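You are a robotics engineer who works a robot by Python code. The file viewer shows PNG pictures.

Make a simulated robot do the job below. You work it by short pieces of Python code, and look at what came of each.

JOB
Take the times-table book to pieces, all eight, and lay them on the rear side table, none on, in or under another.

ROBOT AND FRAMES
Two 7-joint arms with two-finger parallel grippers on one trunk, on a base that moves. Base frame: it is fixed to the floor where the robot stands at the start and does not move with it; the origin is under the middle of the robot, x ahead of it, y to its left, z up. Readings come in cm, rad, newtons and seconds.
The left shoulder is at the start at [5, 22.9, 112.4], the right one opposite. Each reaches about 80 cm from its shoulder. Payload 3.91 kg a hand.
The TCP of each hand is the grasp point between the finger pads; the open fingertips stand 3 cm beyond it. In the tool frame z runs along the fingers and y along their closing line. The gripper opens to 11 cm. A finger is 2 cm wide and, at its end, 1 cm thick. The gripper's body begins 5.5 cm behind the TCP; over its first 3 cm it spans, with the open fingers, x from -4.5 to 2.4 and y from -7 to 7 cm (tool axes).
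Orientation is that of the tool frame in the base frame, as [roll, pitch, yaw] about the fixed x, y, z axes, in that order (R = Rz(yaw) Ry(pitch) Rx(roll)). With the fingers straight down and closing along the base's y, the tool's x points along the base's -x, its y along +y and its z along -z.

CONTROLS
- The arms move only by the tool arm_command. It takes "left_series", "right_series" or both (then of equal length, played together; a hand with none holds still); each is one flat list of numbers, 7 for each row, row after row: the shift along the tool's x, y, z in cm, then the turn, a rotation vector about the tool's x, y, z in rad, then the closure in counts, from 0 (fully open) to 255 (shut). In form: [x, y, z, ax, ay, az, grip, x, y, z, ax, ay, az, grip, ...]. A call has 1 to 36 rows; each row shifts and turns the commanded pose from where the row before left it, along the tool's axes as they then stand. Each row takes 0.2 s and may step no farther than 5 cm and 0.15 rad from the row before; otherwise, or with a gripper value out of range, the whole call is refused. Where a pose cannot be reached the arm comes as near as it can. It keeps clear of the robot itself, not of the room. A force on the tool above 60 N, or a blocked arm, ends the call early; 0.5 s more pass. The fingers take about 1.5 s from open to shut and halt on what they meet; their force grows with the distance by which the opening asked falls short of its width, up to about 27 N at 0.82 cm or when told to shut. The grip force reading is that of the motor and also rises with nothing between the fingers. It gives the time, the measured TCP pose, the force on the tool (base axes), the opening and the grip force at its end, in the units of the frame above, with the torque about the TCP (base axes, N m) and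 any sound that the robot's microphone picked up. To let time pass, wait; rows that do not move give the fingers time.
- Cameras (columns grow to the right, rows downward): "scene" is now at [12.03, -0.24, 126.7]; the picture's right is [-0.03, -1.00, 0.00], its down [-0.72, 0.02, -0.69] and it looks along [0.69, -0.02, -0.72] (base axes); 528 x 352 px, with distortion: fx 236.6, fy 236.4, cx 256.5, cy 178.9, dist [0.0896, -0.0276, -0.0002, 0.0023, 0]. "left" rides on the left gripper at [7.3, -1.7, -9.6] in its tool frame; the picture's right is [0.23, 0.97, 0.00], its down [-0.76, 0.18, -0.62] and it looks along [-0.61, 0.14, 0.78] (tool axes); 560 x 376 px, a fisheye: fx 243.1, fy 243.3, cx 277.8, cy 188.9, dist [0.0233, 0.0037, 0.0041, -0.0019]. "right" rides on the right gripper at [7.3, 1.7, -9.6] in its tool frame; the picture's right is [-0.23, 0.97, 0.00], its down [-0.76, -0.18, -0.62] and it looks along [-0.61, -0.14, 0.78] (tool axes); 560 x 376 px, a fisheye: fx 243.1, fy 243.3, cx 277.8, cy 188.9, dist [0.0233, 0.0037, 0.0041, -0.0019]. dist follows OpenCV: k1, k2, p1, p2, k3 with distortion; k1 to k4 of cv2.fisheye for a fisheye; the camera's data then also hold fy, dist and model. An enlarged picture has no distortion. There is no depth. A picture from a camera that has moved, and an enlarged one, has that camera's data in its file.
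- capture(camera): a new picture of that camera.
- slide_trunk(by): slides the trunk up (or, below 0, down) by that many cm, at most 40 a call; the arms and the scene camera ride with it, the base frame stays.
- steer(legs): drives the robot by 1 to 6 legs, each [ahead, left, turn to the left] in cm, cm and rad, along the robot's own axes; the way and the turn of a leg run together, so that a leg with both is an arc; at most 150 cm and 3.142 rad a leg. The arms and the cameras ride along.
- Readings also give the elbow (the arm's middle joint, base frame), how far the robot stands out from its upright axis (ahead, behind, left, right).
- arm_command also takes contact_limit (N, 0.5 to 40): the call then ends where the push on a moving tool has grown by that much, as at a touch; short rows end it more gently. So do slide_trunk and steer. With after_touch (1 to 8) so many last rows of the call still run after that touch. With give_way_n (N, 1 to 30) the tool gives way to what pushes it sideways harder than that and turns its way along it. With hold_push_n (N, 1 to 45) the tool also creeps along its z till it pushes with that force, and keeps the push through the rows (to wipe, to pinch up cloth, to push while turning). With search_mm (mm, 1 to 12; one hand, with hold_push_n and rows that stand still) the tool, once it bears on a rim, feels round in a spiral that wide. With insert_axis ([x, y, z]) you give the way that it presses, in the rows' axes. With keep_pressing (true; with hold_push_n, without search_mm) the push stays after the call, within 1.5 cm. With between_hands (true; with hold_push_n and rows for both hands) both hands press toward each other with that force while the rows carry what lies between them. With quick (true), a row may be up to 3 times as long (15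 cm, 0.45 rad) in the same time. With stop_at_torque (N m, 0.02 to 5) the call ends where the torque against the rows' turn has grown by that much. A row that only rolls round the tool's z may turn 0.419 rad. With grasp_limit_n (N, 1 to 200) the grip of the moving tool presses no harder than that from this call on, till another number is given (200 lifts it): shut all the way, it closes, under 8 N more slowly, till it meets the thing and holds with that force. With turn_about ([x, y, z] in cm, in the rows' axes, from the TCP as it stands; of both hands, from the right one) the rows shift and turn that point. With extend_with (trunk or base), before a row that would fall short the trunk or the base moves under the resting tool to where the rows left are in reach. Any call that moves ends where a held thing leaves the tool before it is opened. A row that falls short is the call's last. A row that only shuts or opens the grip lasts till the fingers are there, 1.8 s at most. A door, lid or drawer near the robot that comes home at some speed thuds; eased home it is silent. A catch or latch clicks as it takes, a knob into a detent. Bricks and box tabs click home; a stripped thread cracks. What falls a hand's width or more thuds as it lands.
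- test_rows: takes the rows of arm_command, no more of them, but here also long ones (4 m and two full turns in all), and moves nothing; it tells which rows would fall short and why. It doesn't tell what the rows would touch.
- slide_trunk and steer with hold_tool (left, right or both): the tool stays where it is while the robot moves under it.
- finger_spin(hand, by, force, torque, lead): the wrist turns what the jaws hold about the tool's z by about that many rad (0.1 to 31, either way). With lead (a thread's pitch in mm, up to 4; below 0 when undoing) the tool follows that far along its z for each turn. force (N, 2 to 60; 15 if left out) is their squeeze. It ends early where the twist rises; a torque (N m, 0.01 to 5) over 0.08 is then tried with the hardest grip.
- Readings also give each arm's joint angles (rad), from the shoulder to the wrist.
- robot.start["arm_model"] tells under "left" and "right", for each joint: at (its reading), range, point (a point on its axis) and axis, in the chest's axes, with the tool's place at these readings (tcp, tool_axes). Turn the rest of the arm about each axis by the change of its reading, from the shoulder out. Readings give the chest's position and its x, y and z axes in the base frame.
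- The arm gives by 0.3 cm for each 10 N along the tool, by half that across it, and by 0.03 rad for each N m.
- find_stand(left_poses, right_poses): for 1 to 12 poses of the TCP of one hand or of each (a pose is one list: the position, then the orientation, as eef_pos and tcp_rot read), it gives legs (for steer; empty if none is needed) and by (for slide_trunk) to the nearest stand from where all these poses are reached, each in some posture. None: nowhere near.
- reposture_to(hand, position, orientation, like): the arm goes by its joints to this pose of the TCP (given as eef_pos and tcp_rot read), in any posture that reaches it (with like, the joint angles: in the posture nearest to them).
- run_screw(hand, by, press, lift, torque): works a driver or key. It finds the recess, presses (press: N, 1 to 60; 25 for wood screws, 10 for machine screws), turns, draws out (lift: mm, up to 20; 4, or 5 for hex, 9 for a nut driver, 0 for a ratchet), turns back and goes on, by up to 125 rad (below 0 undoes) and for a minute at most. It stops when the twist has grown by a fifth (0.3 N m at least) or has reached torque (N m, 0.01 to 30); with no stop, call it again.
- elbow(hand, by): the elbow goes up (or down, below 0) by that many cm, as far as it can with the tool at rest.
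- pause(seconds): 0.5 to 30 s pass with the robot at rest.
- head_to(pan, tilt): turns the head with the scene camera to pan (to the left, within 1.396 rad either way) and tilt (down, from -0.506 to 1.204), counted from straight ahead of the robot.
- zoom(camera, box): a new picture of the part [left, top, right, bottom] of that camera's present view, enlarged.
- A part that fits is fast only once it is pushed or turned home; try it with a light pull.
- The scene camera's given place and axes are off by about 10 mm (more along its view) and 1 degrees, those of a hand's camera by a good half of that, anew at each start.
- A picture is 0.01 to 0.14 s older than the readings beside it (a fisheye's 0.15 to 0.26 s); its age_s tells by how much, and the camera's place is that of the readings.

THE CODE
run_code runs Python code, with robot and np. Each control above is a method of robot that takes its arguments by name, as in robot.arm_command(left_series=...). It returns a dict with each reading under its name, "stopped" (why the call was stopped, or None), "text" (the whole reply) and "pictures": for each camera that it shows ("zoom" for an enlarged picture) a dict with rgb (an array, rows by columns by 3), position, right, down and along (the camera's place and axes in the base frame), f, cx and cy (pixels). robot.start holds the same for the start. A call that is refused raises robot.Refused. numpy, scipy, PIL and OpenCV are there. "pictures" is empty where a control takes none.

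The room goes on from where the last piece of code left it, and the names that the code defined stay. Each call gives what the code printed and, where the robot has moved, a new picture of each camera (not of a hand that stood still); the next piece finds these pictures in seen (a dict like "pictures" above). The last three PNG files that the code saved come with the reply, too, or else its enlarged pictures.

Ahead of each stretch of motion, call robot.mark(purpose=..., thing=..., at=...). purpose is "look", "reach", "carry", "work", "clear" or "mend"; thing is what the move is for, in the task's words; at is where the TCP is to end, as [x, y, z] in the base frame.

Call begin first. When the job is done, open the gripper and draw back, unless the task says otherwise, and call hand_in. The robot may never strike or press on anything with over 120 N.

Request:
begin()

```text
The code runs in /workdir/runs/start0.
time: 0.0
left_eef_pos: [48.09, 1.02, 98.38]
left_tcp_rot: [-3.141, 0.0, -3.14]
left_wrist_force: [0.5, -1.0, -0.5]
left_wrist_torque: [-0.04, 0.01, -0.01]
left_grip_width: 10.97
left_gripper_force: 0.1
left_joint angles: [1.878, 0.215, -1.838, 1.44, 1.897, -1.421, 1.159]
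left_elbow: [34.39, 27.86, 121.31]
right_eef_pos: [34.96, -32.93, 104.69]
right_tcp_rot: [-3.141, -0.001, 3.141]
right_wrist_force: [0.2, 0.3, 0.2]
right_wrist_torque: [-0.04, -0.01, -0.01]
right_grip_width: 10.99
right_gripper_force: 0.1
right_joint angles: [1.288, 1.262, -0.838, 2.108, -1.398, 2.011, -2.286]
right_elbow: [15.66, -51.8, 110.53]
trunk travel left (down, up): [-34.4, 15.9]
robot x, y, heading: [-0.07, -0.22, -0.002]
stands out: [52.5, 29.5, 34.2, 58.9]
chest position: [0.08, -0.01, 112.36]
chest axes: [[1.0, 0.0, 0.0], [0.0, 1.0, 0.0], [0.0, 0.0, 1.0]]
head pan, tilt: [-0.026, 0.803]
at 0 s; pictures: scene, right, left
```

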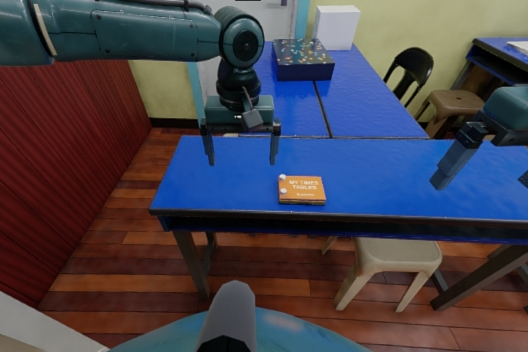

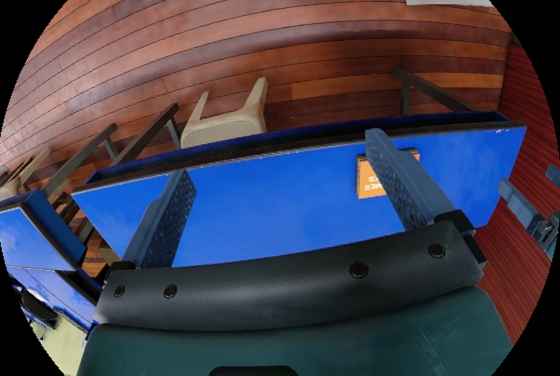

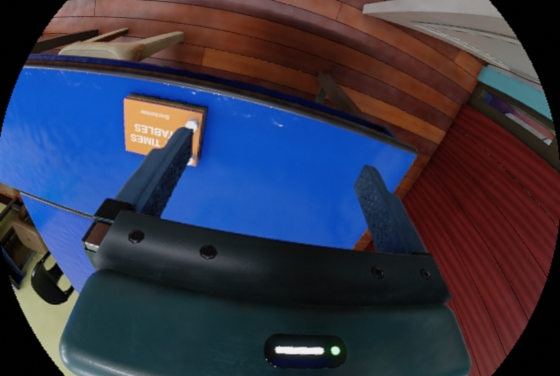

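```python
from PIL import Image
import cv2
print(robot.start.keys())
print(robot.start['arm_model'])
r=robot.zoom(camera='scene',box=[268,165,338,212])
Image.fromarray(r['pictures']['zoom']['rgb']).save('a.png')
print({k:v for k,v in r['pictures']['zoom'].items() if k!='rgb'}, r['pictures']['zoom']['rgb'].shape)
r=robot.zoom(camera='left',box=[110,85,230,175])
Image.fromarray(r['pictures']['zoom']['rgb']).save('b.png')
print(r['text'])
print({k:v for k,v in robot.start['pictures']['scene'].items() if k!='rgb'})
```

```text
dict_keys(['stopped', 'text', 'time', 'left_eef_pos', 'left_tcp_rot', 'left_wrist_force', 'left_wrist_torque', 'left_grip_width', 'left_gripper_force', 'left_joint angles', 'left_elbow', 'right_eef_pos', 'right_tcp_rot', 'right_wrist_force', 'right_wrist_torque', 'right_grip_width', 'right_gripper_force', 'right_joint angles', 'right_elbow', 'trunk travel left (down, up)', 'robot x, y, heading', 'stands out', 'chest position', 'chest axes', 'head pan, tilt', 'pictures', 'arm_model'])
{'left': {'at': [1.87797, 0.21502, -1.83783, 1.4399, 1.89787, -1.42122, 1.15977], 'range': [[-1.15192, 2.96706], [-0.40143, 2.56563], [-2.56563, 2.56563], [0.03491, 2.51327], [-2.86234, 2.86234], [-2.00713, 2.00713], [-3.00197, 3.00197]], 'point': [[5.0, 16.46, 0.0], [5.0, 22.9, 0.0], [13.66, 24.88, 2.75], [34.42, 27.63, 8.78], [39.99, 19.59, 7.98], [48.05, 1.1, 4.94], [48.05, 1.1, -0.56]], 'axis': [[0.0, -1.0, 0.0], [-0.3024, 0.0, 0.9532], [-0.9312, -0.2133, -0.2954], [0.238, 0.2578, -0.9364], [-0.395, 0.9065, 0.1491], [-0.9167, -0.3995, 0.0], [0.0001, 0.0, 1.0]], 'slides': [False, False, False, False, False, False, False], 'tcp': [48.05, 1.1, -14.06], 'tool_axes': [[-1.0, 0.0001, 0.0001], [0.0001, 1.0, 0.0], [-0.0001, 0.0, -1.0]]}, 'right': {'at': [1.28735, 1.2617, -0.83758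, 2.10923, -1.39853, 2.00992, -2.28708], 'range': [[-1.15192, 2.96706], [-0.40143, 2.56563], [-2.56563, 2.56563], [0.03491, 2.51327], [-2.86234, 2.86234], [-2.00713, 2.00713], [-3.00197, 3.00197]], 'point': [[5.0, -16.46, 0.0], [5.0, -22.9, 0.0], [7.72, -31.76, -0.79], [15.79, -51.98, -1.75], [22.88, -46.83, 2.65], [35.01, -32.91, 11.32], [35.01, -32.91, 5.82]], 'axis': [[0.0, -1.0, 0.0], [-0.2796, 0.0, -0.9601], [0.2921, -0.9526, -0.0851], [-0.4044, -0.2036, 0.8916], [0.5943, 0.6825, 0.4254], [-0.7542, 0.6567, 0.0001], [0.0, 0.0002, -1.0]], 'slides': [False, False, False, False, False, False, False], 'tcp': [35.01, -32.9, -7.68], 'tool_axes': [[-1.0, 0.0001, 0.0], [0.0001, 1.0, 0.0002], [0.0, 0.0002, -1.0]]}}
{'position': array([ 12.03,  -0.24, 126.7 ]), 'right': array([-0.0266, -0.9996,  0.    ]), 'down': array([-0.7188,  0.0191, -0.695 ]), 'along': array([ 0.6947, -0.0185, -0.719 ]), 'f': 1781.8, 'cx': -82.6, 'cy': 104.8, 'age_s': 0.051} (354, 528, 3)
3.42 times; it has an f, cx and cy of its own
{'position': array([ 12.03,  -0.24, 126.7 ]), 'right': array([-0.0266, -0.9996,  0.    ]), 'down': array([-0.7188,  0.0191, -0.695 ]), 'along': array([ 0.6947, -0.0185, -0.719 ]), 'f': 236.6, 'cx': 256.5, 'cy': 178.9, 'fy': 236.4, 'dist': array([ 0.0896, -0.0276, -0.0002,  0.0023,  0.    ]), 'model': 'radial', 'age_s': 0.051}
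at 0 s; pictures: a.png, b.png
```

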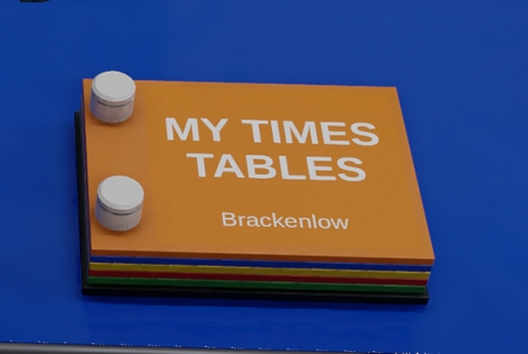

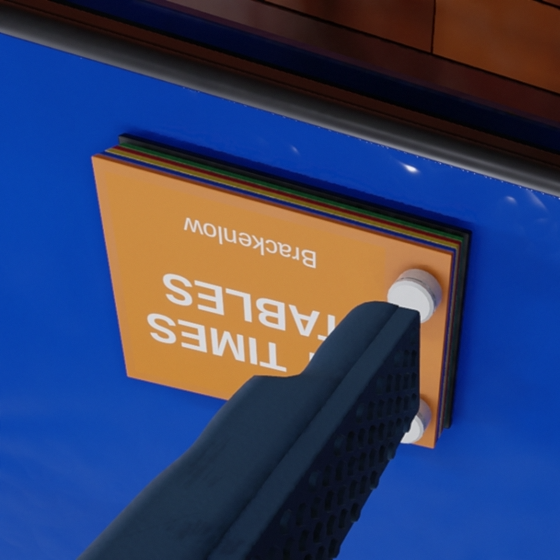

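```python
from scipy.spatial.transform import Rotation as Rot
def save(p,name,s=1):
    im=Image.fromarray(p['rgb'] if isinstance(p,dict) else p)
    if s!=1: im=im.resize((int(im.width*s),int(im.height*s)),Image.LANCZOS)
    im.save(name)
def zoom(cam,box,name=None,s=1):
    r=robot.zoom(camera=cam,box=[int(round(b)) for b in box]); p=r['pictures']['zoom']
    if name: save(p,name,s)
    return p
def ray(p,u,v):
    fx=p['f']; fy=p.get('fy',fx)
    if 'dist' in p and p.get('model') is not None:
        K=np.array([[fx,0,p['cx']],[0,fy,p['cy']],[0,0,1.]])
        pt=np.array([[[u,v]]],float)
        if len(p['dist'])==4: x,y=cv2.fisheye.undistortPoints(pt,K,np.array(p['dist'],float))[0,0]
        else: x,y=cv2.undistortPoints(pt,K,np.array(p['dist'],float))[0,0]
    else: x,y=(u-p['cx'])/fx,(v-p['cy'])/fy
    d=x*np.array(p['right'])+y*np.array(p['down'])+np.array(p['along'])
    return np.array(p['position'],float), d/np.linalg.norm(d)
def onz(p,u,v,z):
    o,d=ray(p,u,v); return o+d*(z-o[2])/d[2]
def proj(p,P):
    P=np.array(P,float)-np.array(p['position']); c=np.array([P@p['right'],P@p['down'],P@p['along']])
    fx=p['f']; fy=p.get('fy',fx)
    K=np.array([[fx,0,p['cx']],[0,fy,p['cy']],[0,0,1.]])
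    if 'dist' in p and p.get('model') is not None:
        if len(p['dist'])==4: return cv2.fisheye.projectPoints(c.reshape(1,1,3),np.zeros(3),np.zeros(3),K,np.array(p['dist'],float))[0][0,0]
        return cv2.projectPoints(c.reshape(1,1,3),np.zeros(3),np.zeros(3),K,np.array(p['dist'],float))[0][0,0]
    return np.array([fx*c[0]/c[2]+p['cx'],fy*c[1]/c[2]+p['cy']])
def tri(*rays):
    A=np.zeros((3,3));b=np.zeros(3)
    for o,d in rays:
        M=np.eye(3)-np.outer(d,d);A+=M;b+=M@o
    X=np.linalg.solve(A,b)
    return X,[float(np.linalg.norm(np.cross(X-o,d))) for o,d in rays]
np.set_printoptions(precision=3,suppress=True)
zs=zoom('scene',[268,165,338,212],'a.png',2)
zl=zoom('left',[110,85,230,175],'b.png',2)
zr=zoom('right',[345,135,435,210],'c.png',2)
for p in (zs,zl,zr): print({k:v for k,v in p.items() if k!='rgb'},p['rgb'].shape)
```

```text
{'position': array([ 12.03,  -0.24, 126.7 ]), 'right': array([-0.027, -1.   ,  0.   ]), 'down': array([-0.719,  0.019, -0.695]), 'along': array([ 0.695, -0.018, -0.719]), 'f': 1781.8, 'cx': -82.6, 'cy': 104.8, 'age_s': 0.051} (354, 528, 3)
{'position': array([ 40.75,  -0.69, 107.81]), 'right': array([-0.228,  0.974, -0.   ]), 'down': array([0.761, 0.178, 0.624]), 'along': array([ 0.607,  0.142, -0.782]), 'f': 831.8, 'cx': 725.3, 'cy': 528.3, 'age_s': 0.212} (560, 560, 3)
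{'position': array([ 27.71, -31.13, 114.22]), 'right': array([0.227, 0.974, 0.001]), 'down': array([ 0.76 , -0.177,  0.625]), 'along': array([ 0.609, -0.141, -0.781]), 'f': 1179.5, 'cx': -334.6, 'cy': 374.1, 'age_s': 0.214} (560, 560, 3)
at 0 s; pictures: a.png, b.png, c.png
```

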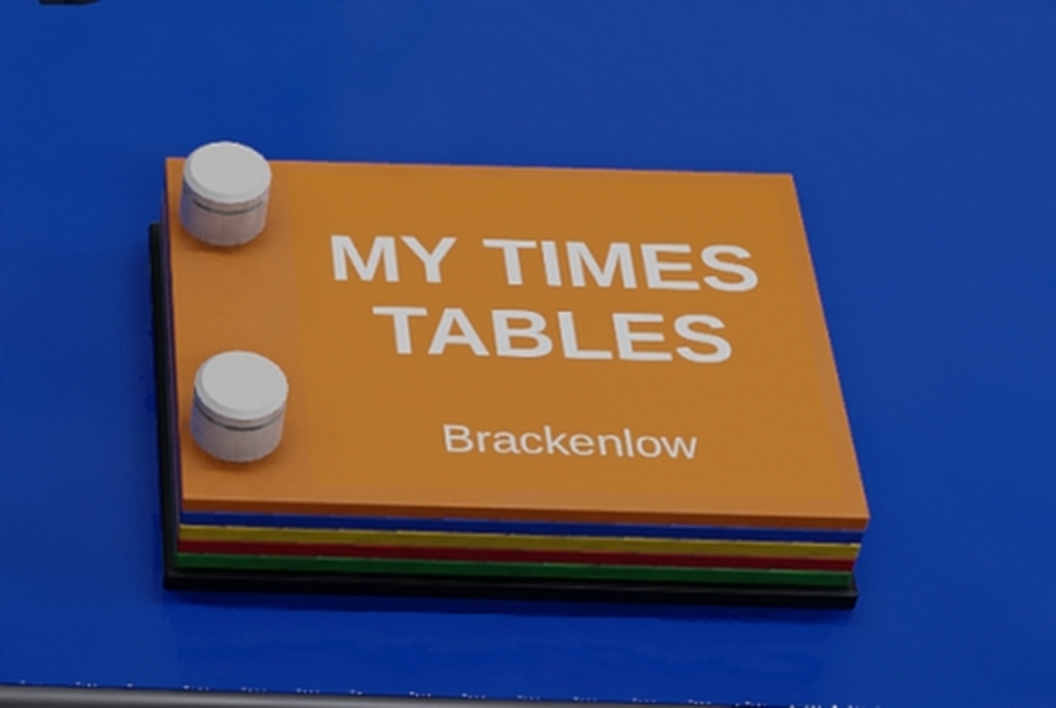

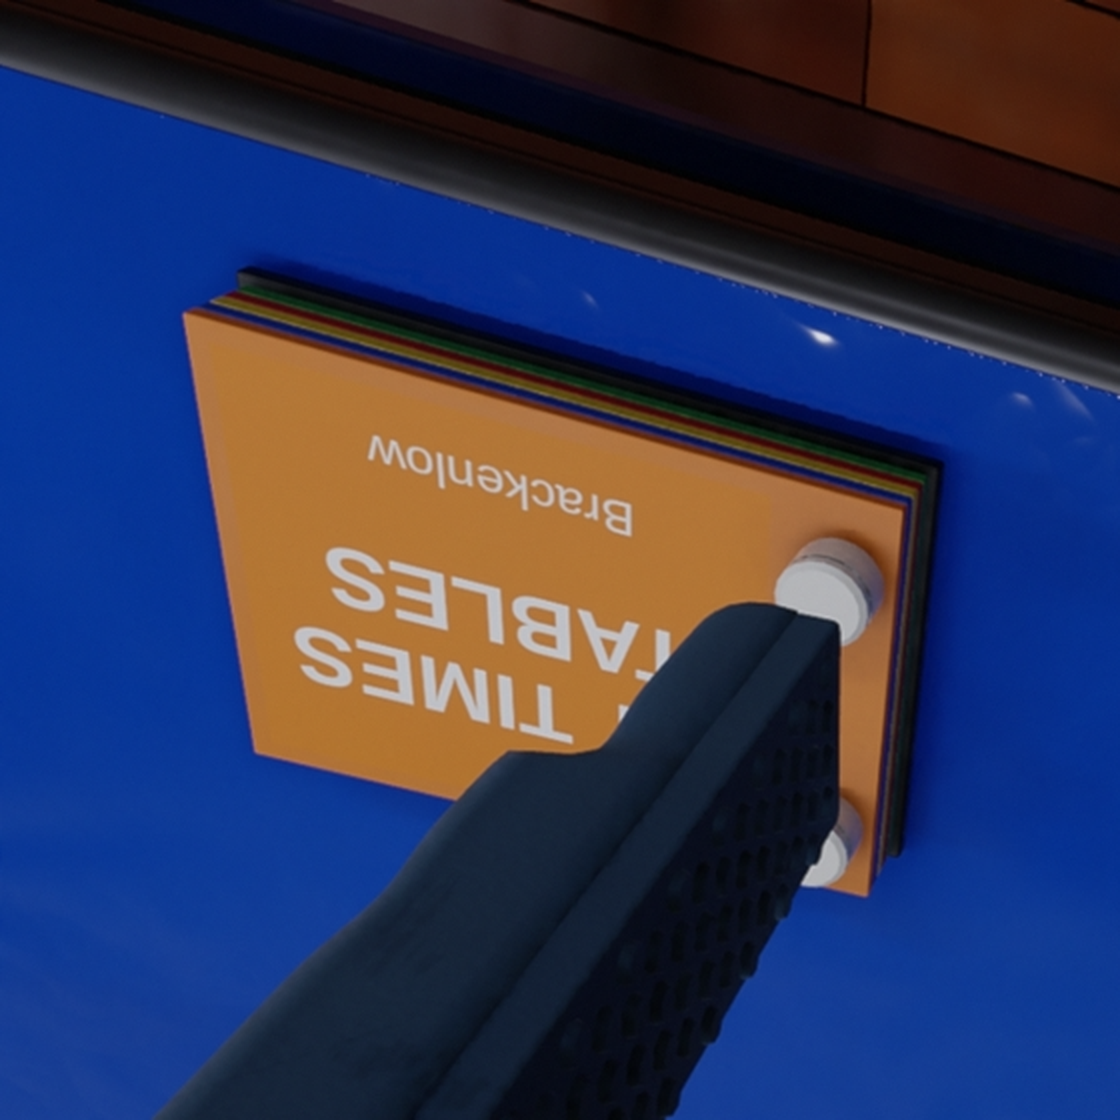

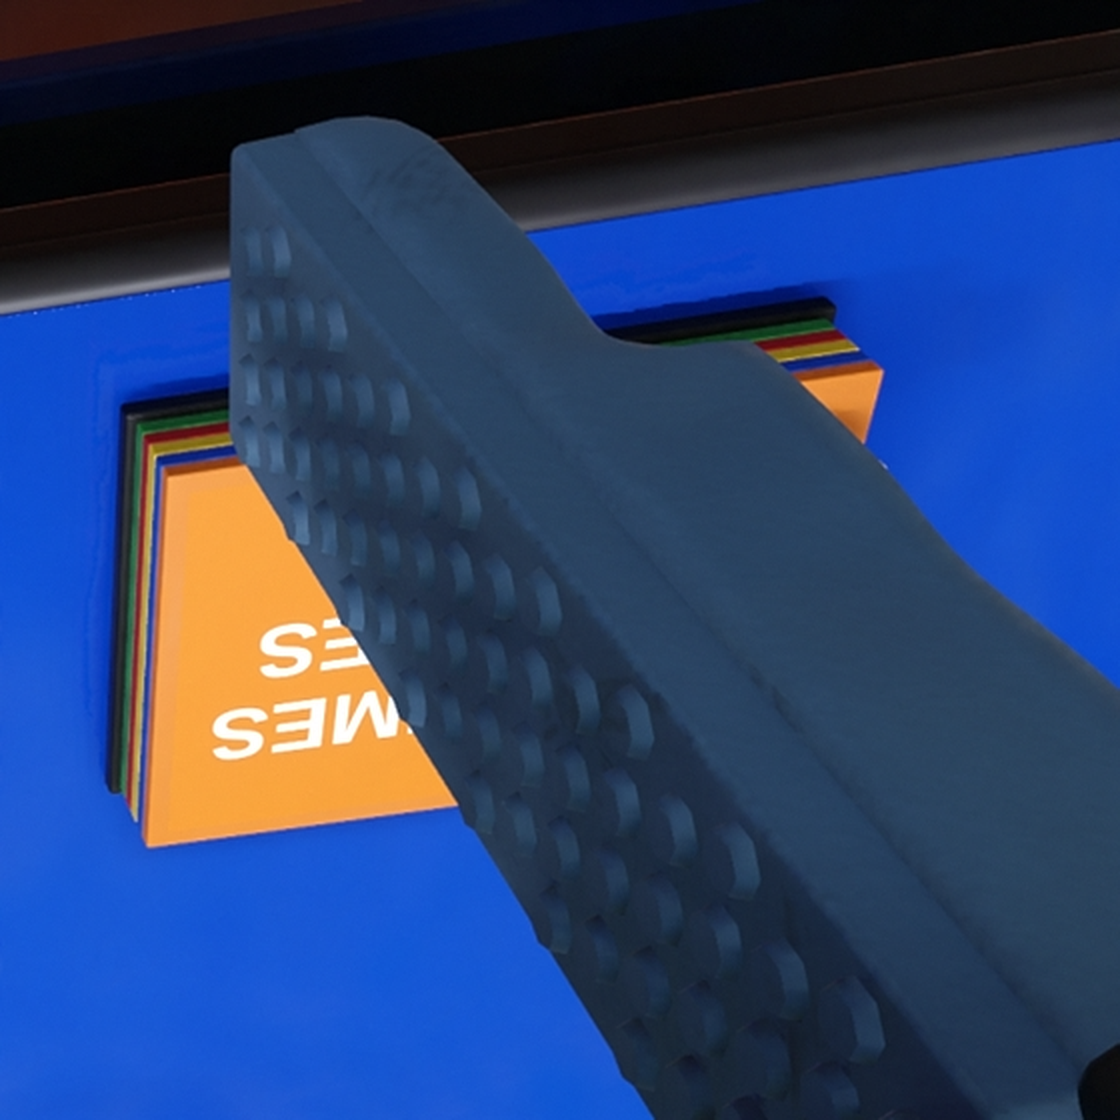

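```python
def r2(p,u,v,s=2): return ray(p,(u+.5)/s-.5,(v+.5)/s-.5)
C={}
C['NL']=[r2(zs,183,499),r2(zl,903,512),r2(zr,883,369)]
C['NR']=[r2(zs,869,518),r2(zl,183,314),r2(zr,166,477)]
C['FR']=[r2(zs,792,174),r2(zl,255,752),r2(zr,147,848)]
C['FL']=[r2(zs,166,157),r2(zl,867,897)]
for k,v in C.items():
    print(k,tri(*v), 'LR only', tri(*v[1:]) if len(v)>2 else '')
z1=zoom('scene',[274,171,298,197],'a.png',2)
print(z1['f'])
save(robot.start['pictures']['scene'],'b.png',3)
```

```text
NL (array([54.886, -8.146, 75.448]), [0.7883259987617516, 0.3251081514584485, 0.6611590610482775]) LR only (array([54.822, -8.364, 76.296]), [0.22642896110732053, 0.22642896110731775])
NR (array([ 54.151, -20.997,  75.489]), [0.8957661165169977, 0.3578752266945412, 0.7343399375751823]) LR only (array([ 54.17 , -21.101,  76.252]), [0.28829543554502396, 0.2882954355450356])
FR (array([ 63.325, -21.533,  75.596]), [1.0876586334972653, 0.3356635104716318, 0.8966292324658621]) LR only (array([ 63.334, -21.651,  76.37 ]), [0.3596833159186026, 0.35968331591860003])
FL (array([66.005, -9.231, 72.706]), [0.5427930220563597, 0.5427930220563704]) LR only 
3225.5
at 0 s; pictures: a.png, b.png
```

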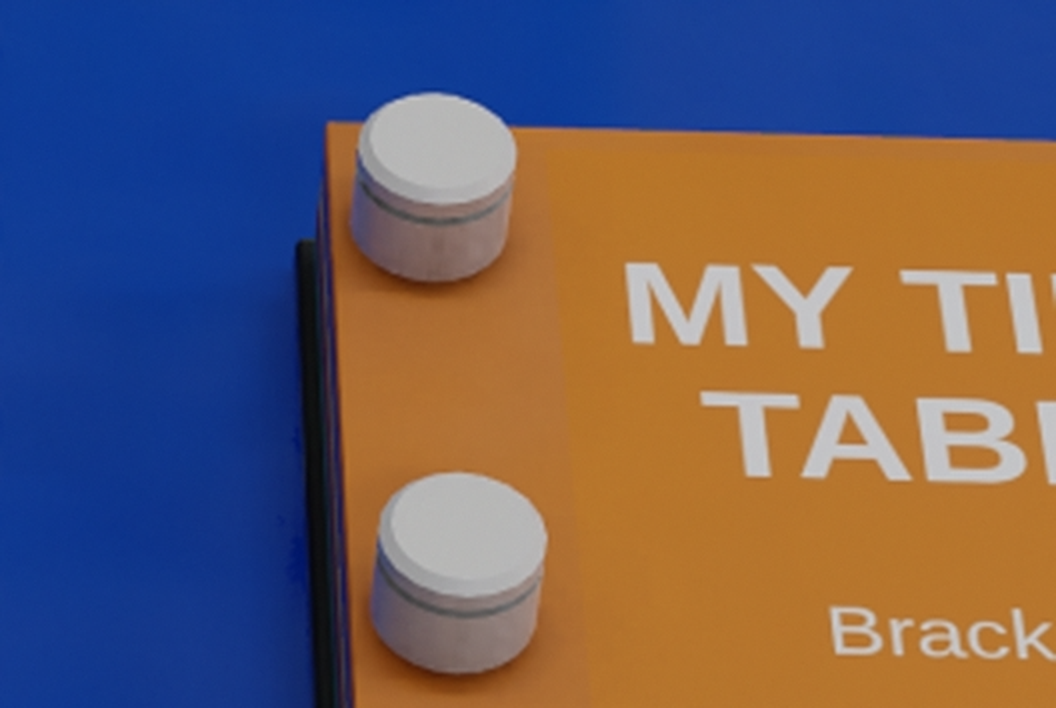

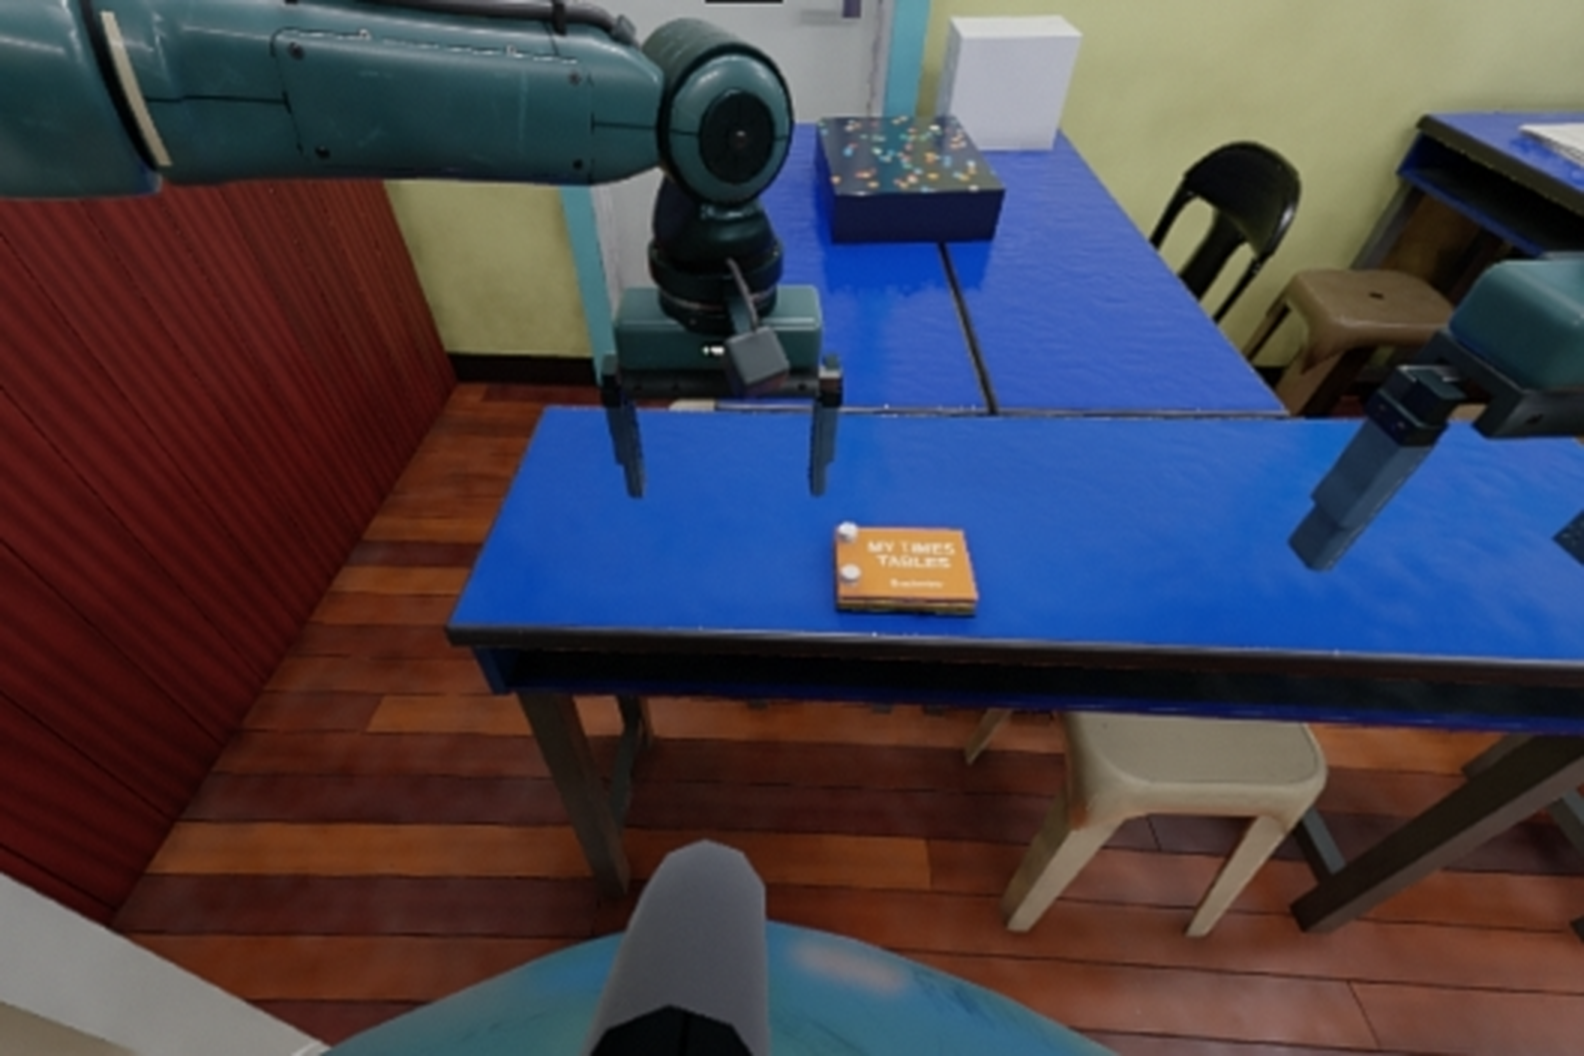

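```python
S0=robot.start['pictures']
robot.mark(purpose='look',thing='rear side table',at=list(robot.start['left_eef_pos']))
r=robot.head_to(pan=1.39,tilt=0.65)
print(r['text'])
SL=robot.capture(camera='scene')['pictures']['scene']
save(SL,'a.png',2.5)
```

```text
time: 1.9
left_eef_pos: [48.08, 1.02, 98.38]
left_tcp_rot: [-3.141, 0.0, -3.14]
left_wrist_force: [0.7, 0.4, 0.9]
left_wrist_torque: [0.01, -0.02, 0.01]
left_grip_width: 10.97
left_gripper_force: 0.1
left_joint angles: [1.878, 0.215, -1.838, 1.44, 1.897, -1.421, 1.159]
left_elbow: [34.39, 27.86, 121.31]
right_eef_pos: [34.96, -32.93, 104.69]
right_tcp_rot: [-3.141, -0.001, 3.141]
right_wrist_force: [0.5, -0.6, -0.4]
right_wrist_torque: [0.02, -0.01, 0.0]
right_grip_width: 10.99
right_gripper_force: 0.1
right_joint angles: [1.288, 1.262, -0.838, 2.108, -1.398, 2.011, -2.286]
right_elbow: [15.66, -51.8, 110.53]
trunk travel left (down, up): [-34.4, 15.9]
robot x, y, heading: [-0.07, -0.22, -0.002]
stands out: [52.5, 29.5, 34.2, 58.9]
chest position: [0.08, -0.01, 112.36]
chest axes: [[1.0, 0.0, 0.0], [0.0, 1.0, 0.0], [0.0, 0.0, 1.0]]
head pan, tilt: [1.388, 0.649]
at 2 s; pictures: scene, a.png
```

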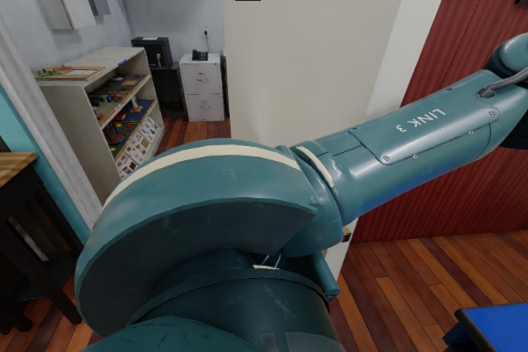

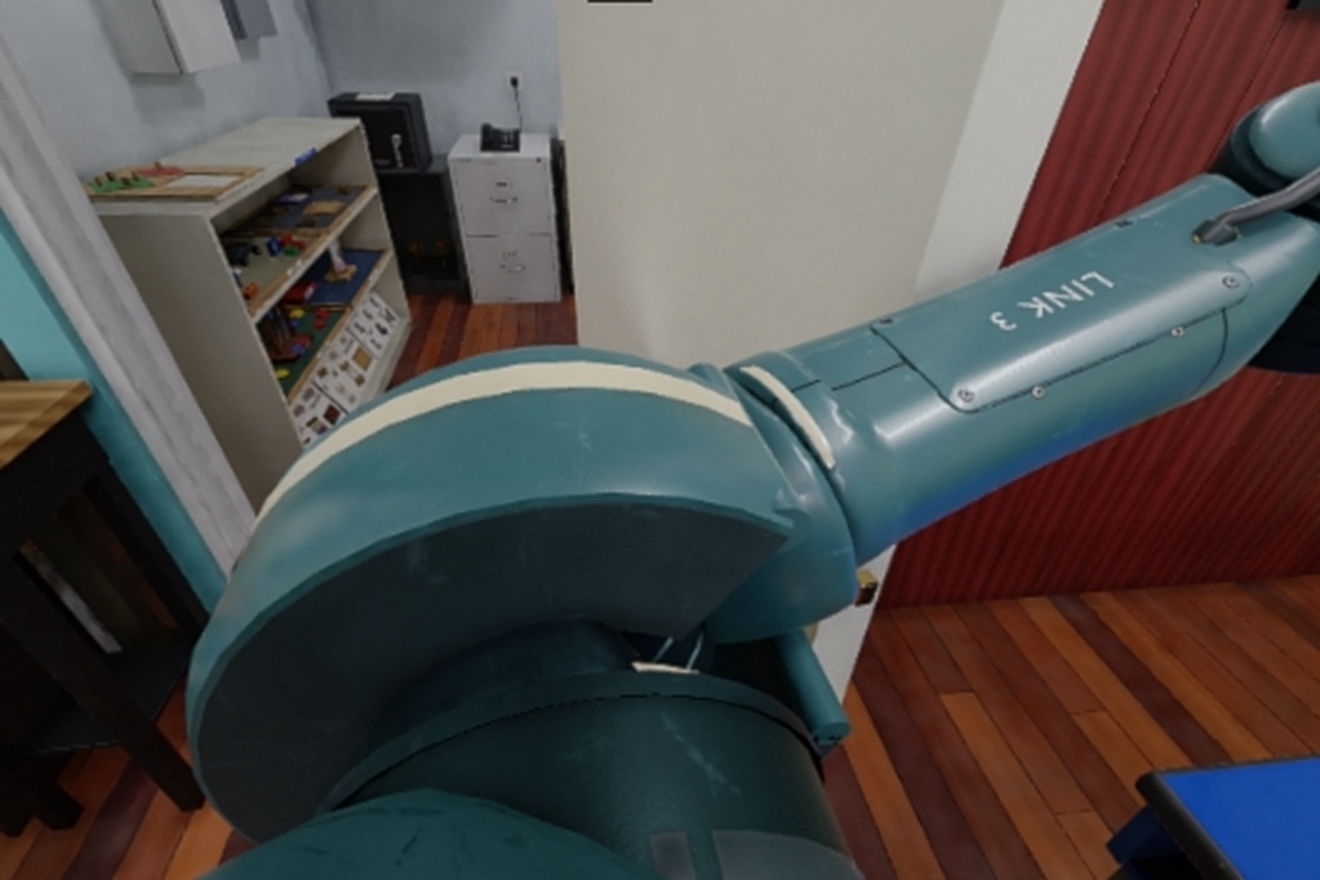

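```python
print({k:v for k,v in SL.items() if k!='rgb'})
r=robot.head_to(pan=-1.39,tilt=0.55)
SR=robot.capture(camera='scene')['pictures']['scene']
print({k:v for k,v in SR.items() if k!='rgb'})
save(SR,'a.png',2.5)
save(S0['left'],'b.png',2.5)
save(S0['right'],'c.png',2.5)
```

```text
{'position': array([  4.73,   9.71, 128.15]), 'right': array([ 0.983, -0.182,  0.   ]), 'down': array([-0.11 , -0.595, -0.796]), 'along': array([ 0.145,  0.783, -0.605]), 'f': 236.6, 'cx': 256.5, 'cy': 178.9, 'fy': 236.4, 'dist': array([ 0.09 , -0.028, -0.   ,  0.002,  0.   ]), 'model': 'radial', 'age_s': 0.027}
{'position': array([  4.77, -10.1 , 129.15]), 'right': array([-0.984, -0.179,  0.   ]), 'down': array([-0.094,  0.515, -0.852]), 'along': array([ 0.152, -0.838, -0.524]), 'f': 236.6, 'cx': 256.5, 'cy': 178.9, 'fy': 236.4, 'dist': array([ 0.09 , -0.028, -0.   ,  0.002,  0.   ]), 'model': 'radial', 'age_s': 0.047}
at 5 s; pictures: scene, a.png, b.png, c.png
```

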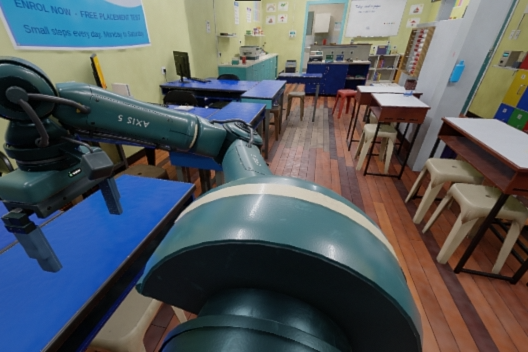

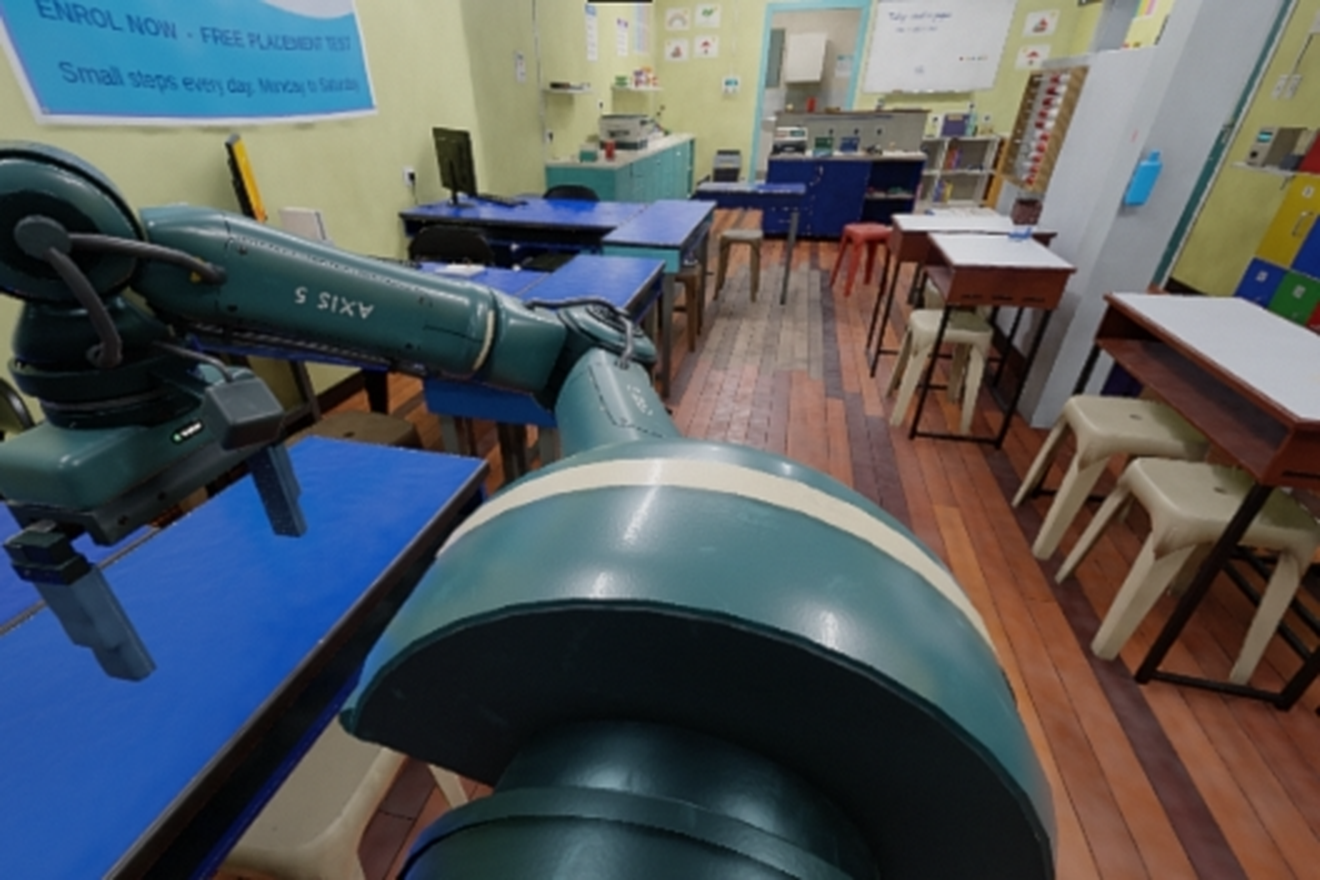

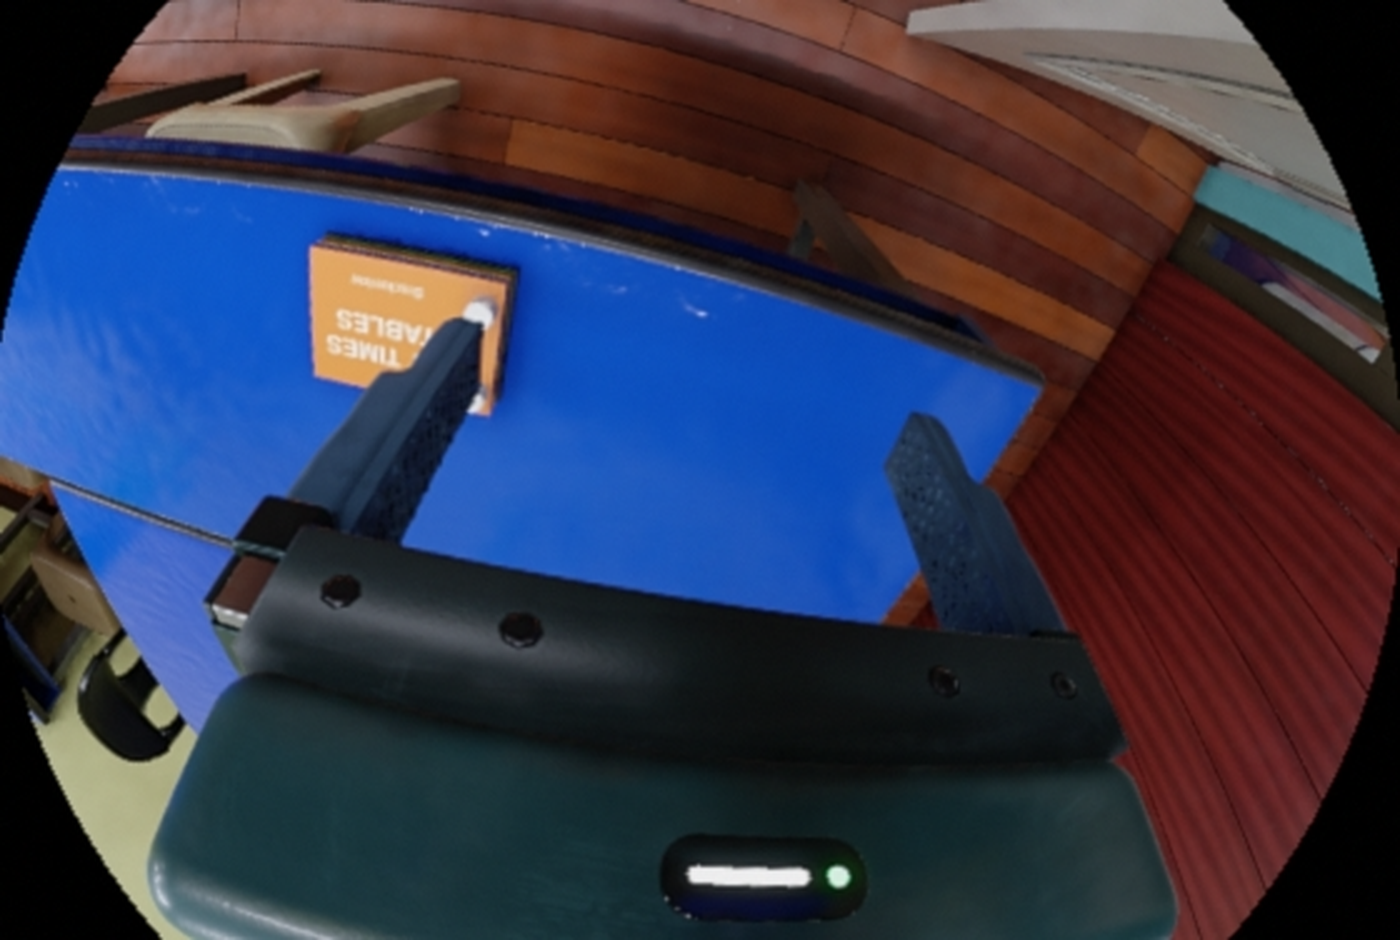

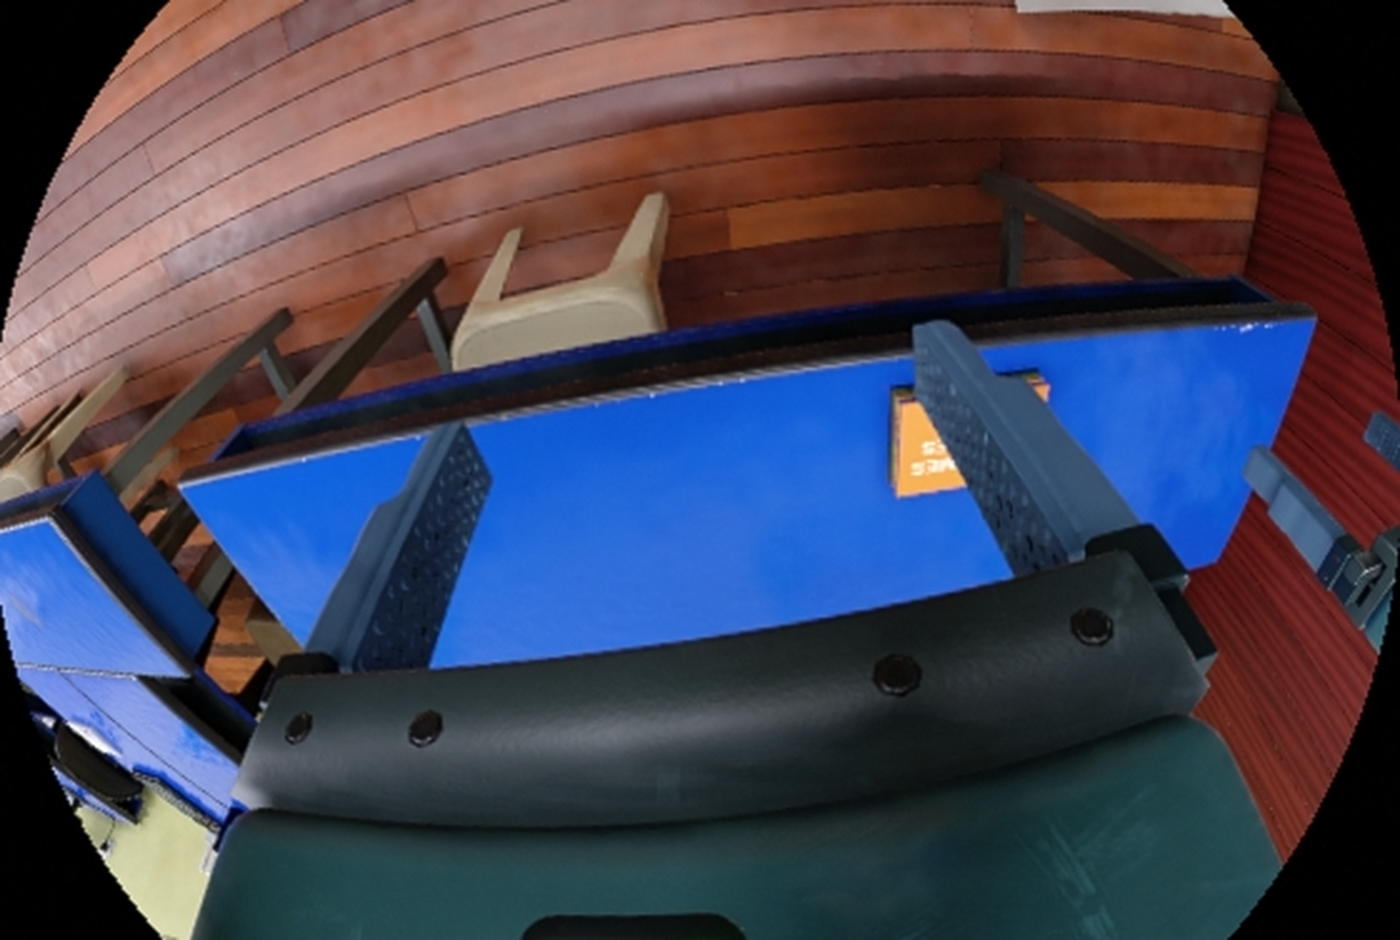

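```python
def oz(p,u,v,z,s=2.5): return onz(p,(u+.5)/s-.5,(v+.5)/s-.5,z)
print('door foot L cam',oz(S0['left'],908,35,0),oz(S0['left'],910,13,0),oz(S0['left'],1215,160,0))
print('door foot R cam',oz(S0['right'],1018,13,0))
print('side table leg',oz(SL,190,810,0),oz(SL,65,828,0),oz(SL,15,835,0))
for z in (60,70,75,80,85): print('top corner',z,oz(SL,88,381,z),oz(SL,0,458,z),oz(SL,0,380,z))
print('right desk legs',oz(SR,1140,682,0),oz(SR,1283,708,0),'stool',oz(SR,1100,658,0),oz(SR,1040,558,0))
print('blue desk corners',oz(S0['scene'],447,628,73.8,3),oz(S0['scene'],545,407,73.8,3),oz(SR,487,460,73.8))
im=SL['rgb'][130:352,0:130].astype(float)
im=(255*(im/255)**0.5).astype(np.uint8)
save(im,'a.png',5)
```

```text
door foot L cam [26.297 32.054  0.   ] [22.501 31.218  0.   ] [ 18.973 105.083   0.   ]
door foot R cam [26.48  29.133  0.   ]
side table leg [-71.342  77.996   0.   ] [-92.67   79.356   0.   ] [-101.022   79.844    0.   ]
top corner 60 [-89.915 142.205  60.   ] [-90.805 115.607  60.   ] [-107.213  145.575   60.   ]
top corner 70 [-76.027 122.763  70.   ] [-76.787 100.068  70.   ] [-90.787 125.638  70.   ]
top corner 75 [-69.083 113.042  75.   ] [-69.778  92.299  75.   ] [-82.574 115.67   75.   ]
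top corner 80 [-62.14  103.321  80.   ] [-62.769  84.529  80.   ] [-74.361 105.702  80.   ]
top corner 85 [-55.196  93.601  85.   ] [-55.759  76.76   85.   ] [-66.148  95.734  85.   ]
right desk legs [ -97.098 -130.636    0.   ] [-125.036 -129.367    0.   ] stool [ -91.146 -136.549    0.   ] [ -90.887 -174.484    0.   ]
blue desk corners [52.489 28.159 73.8  ] [86.548 25.91  73.8  ] [ 46.434 -89.972  73.8  ]
at 5 s; pictures: a.png
```

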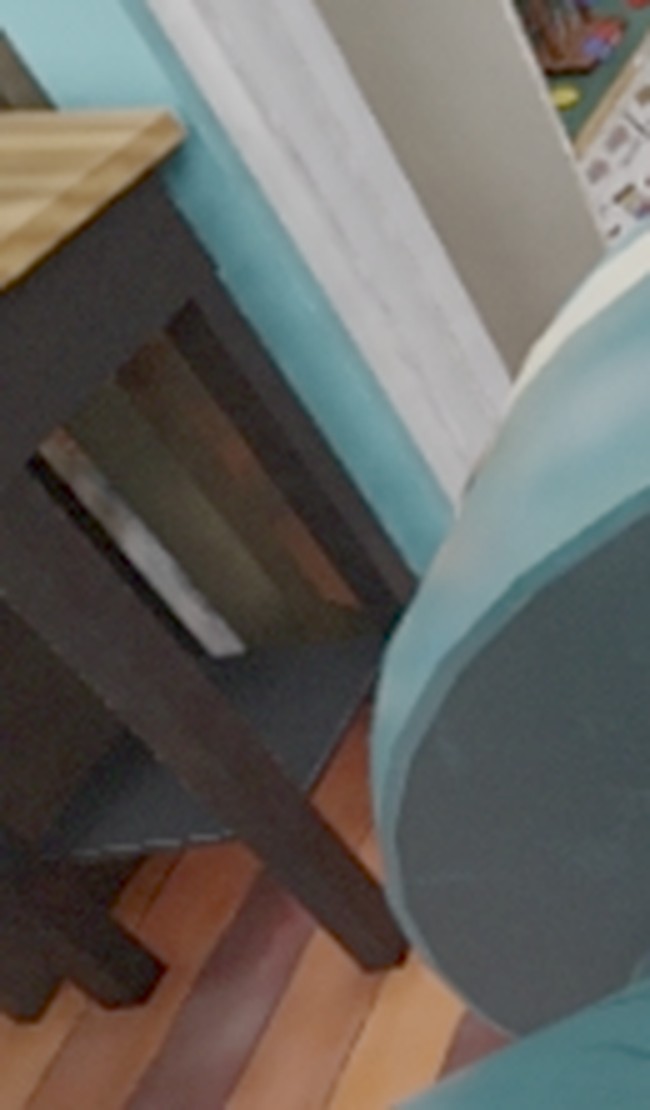

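```python
ST=dict(robot.start); 
def upd(r):
    global ST
    for k,v in r.items():
        if k not in('pictures',): ST[k]=v
    return r
upd(r)
def pose(h,r=None):
    r=r or ST
    return np.array(r[h+'_eef_pos'],float), Rot.from_euler('xyz',r[h+'_tcp_rot']).as_matrix()
def overlay(p,pts,name,s=2,col=(255,0,0)):
    im=cv2.resize(p['rgb'],None,fx=s,fy=s,interpolation=cv2.INTER_CUBIC)
    for P in pts:
        u,v=(proj(p,P)+.5)*s-.5
        if abs(u)<1e4 and abs(v)<1e4: cv2.drawMarker(im,(int(round(u)),int(round(v))),col,cv2.MARKER_CROSS,14,1)
    if name: Image.fromarray(im).save(name)
    return im
def tips(h,r=None):
    P,R=pose(h,r); w=(r or ST)[h+'_grip_width']/2
    return [P+R@np.array([x,y*w,3]) for y in(-1,1) for x in(1,-1)]
FZ={}
for h,n in(('right','a.png'),('left','b.png')):
    T=tips(h); ims=[]
    for i in(0,2):
        c=proj(S0[h],(T[i]+T[i+1])/2)
        z=zoom(h,[c[0]-35,c[1]-25,c[0]+35,c[1]+45]); FZ[h,i]=z
        ims.append(overlay(z,T,None,1.5))
        print(h,i,[(proj(z,t)+.5)*1.5-.5 for t in T[i:i+2]],z['f'])
    Image.fromarray(np.hstack(ims)).save(n)
print('board NR',tri(r2(zl,238,276),r2(zr,128,417)),tri(r2(zl,247,267),r2(zr,121,405)))
print('board NL',tri(r2(zl,938,471),r2(zr,836,308)),tri(r2(zl,944,462),r2(zr,826,297)))
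for z in(74.3,74.6): print(z,oz(zr,128,417,z,2),oz(zr,113,796,z,2),oz(zl,938,471,z,2),oz(zl,896,858,z,2))
```

```text
right 0 [array([363.05 , 177.184]), array([512.198, 445.206])] 1694.7
right 2 [array([387.767, 171.734]), array([385.322, 487.828])] 1611.8
left 0 [array([444.432, 175.138]), array([448.69 , 489.647])] 1607.0
left 2 [array([475.086, 173.424]), array([326.468, 442.909])] 1708.1
board NR (array([ 54.062, -21.257,  74.179]), [0.2877955440807147, 0.2877955440806934]) (array([ 54.004, -21.289,  73.798]), [0.29233106129812353, 0.29233106129811826])
board NL (array([54.722, -8.201, 74.216]), [0.2328391282957358, 0.23283912829573752]) (array([54.692, -8.187, 73.806]), [0.2494075125273718, 0.24940751252736687])
74.3 [ 54.314 -21.33   74.3  ] [ 64.069 -21.854  74.3  ] [54.448 -8.093 74.3  ] [63.922 -8.687 74.3  ]
74.6 [ 54.114 -21.404  74.6  ] [ 63.796 -21.923  74.6  ] [54.325 -8.026 74.6  ] [63.715 -8.615 74.6  ]
at 5 s; pictures: a.png, b.png
```

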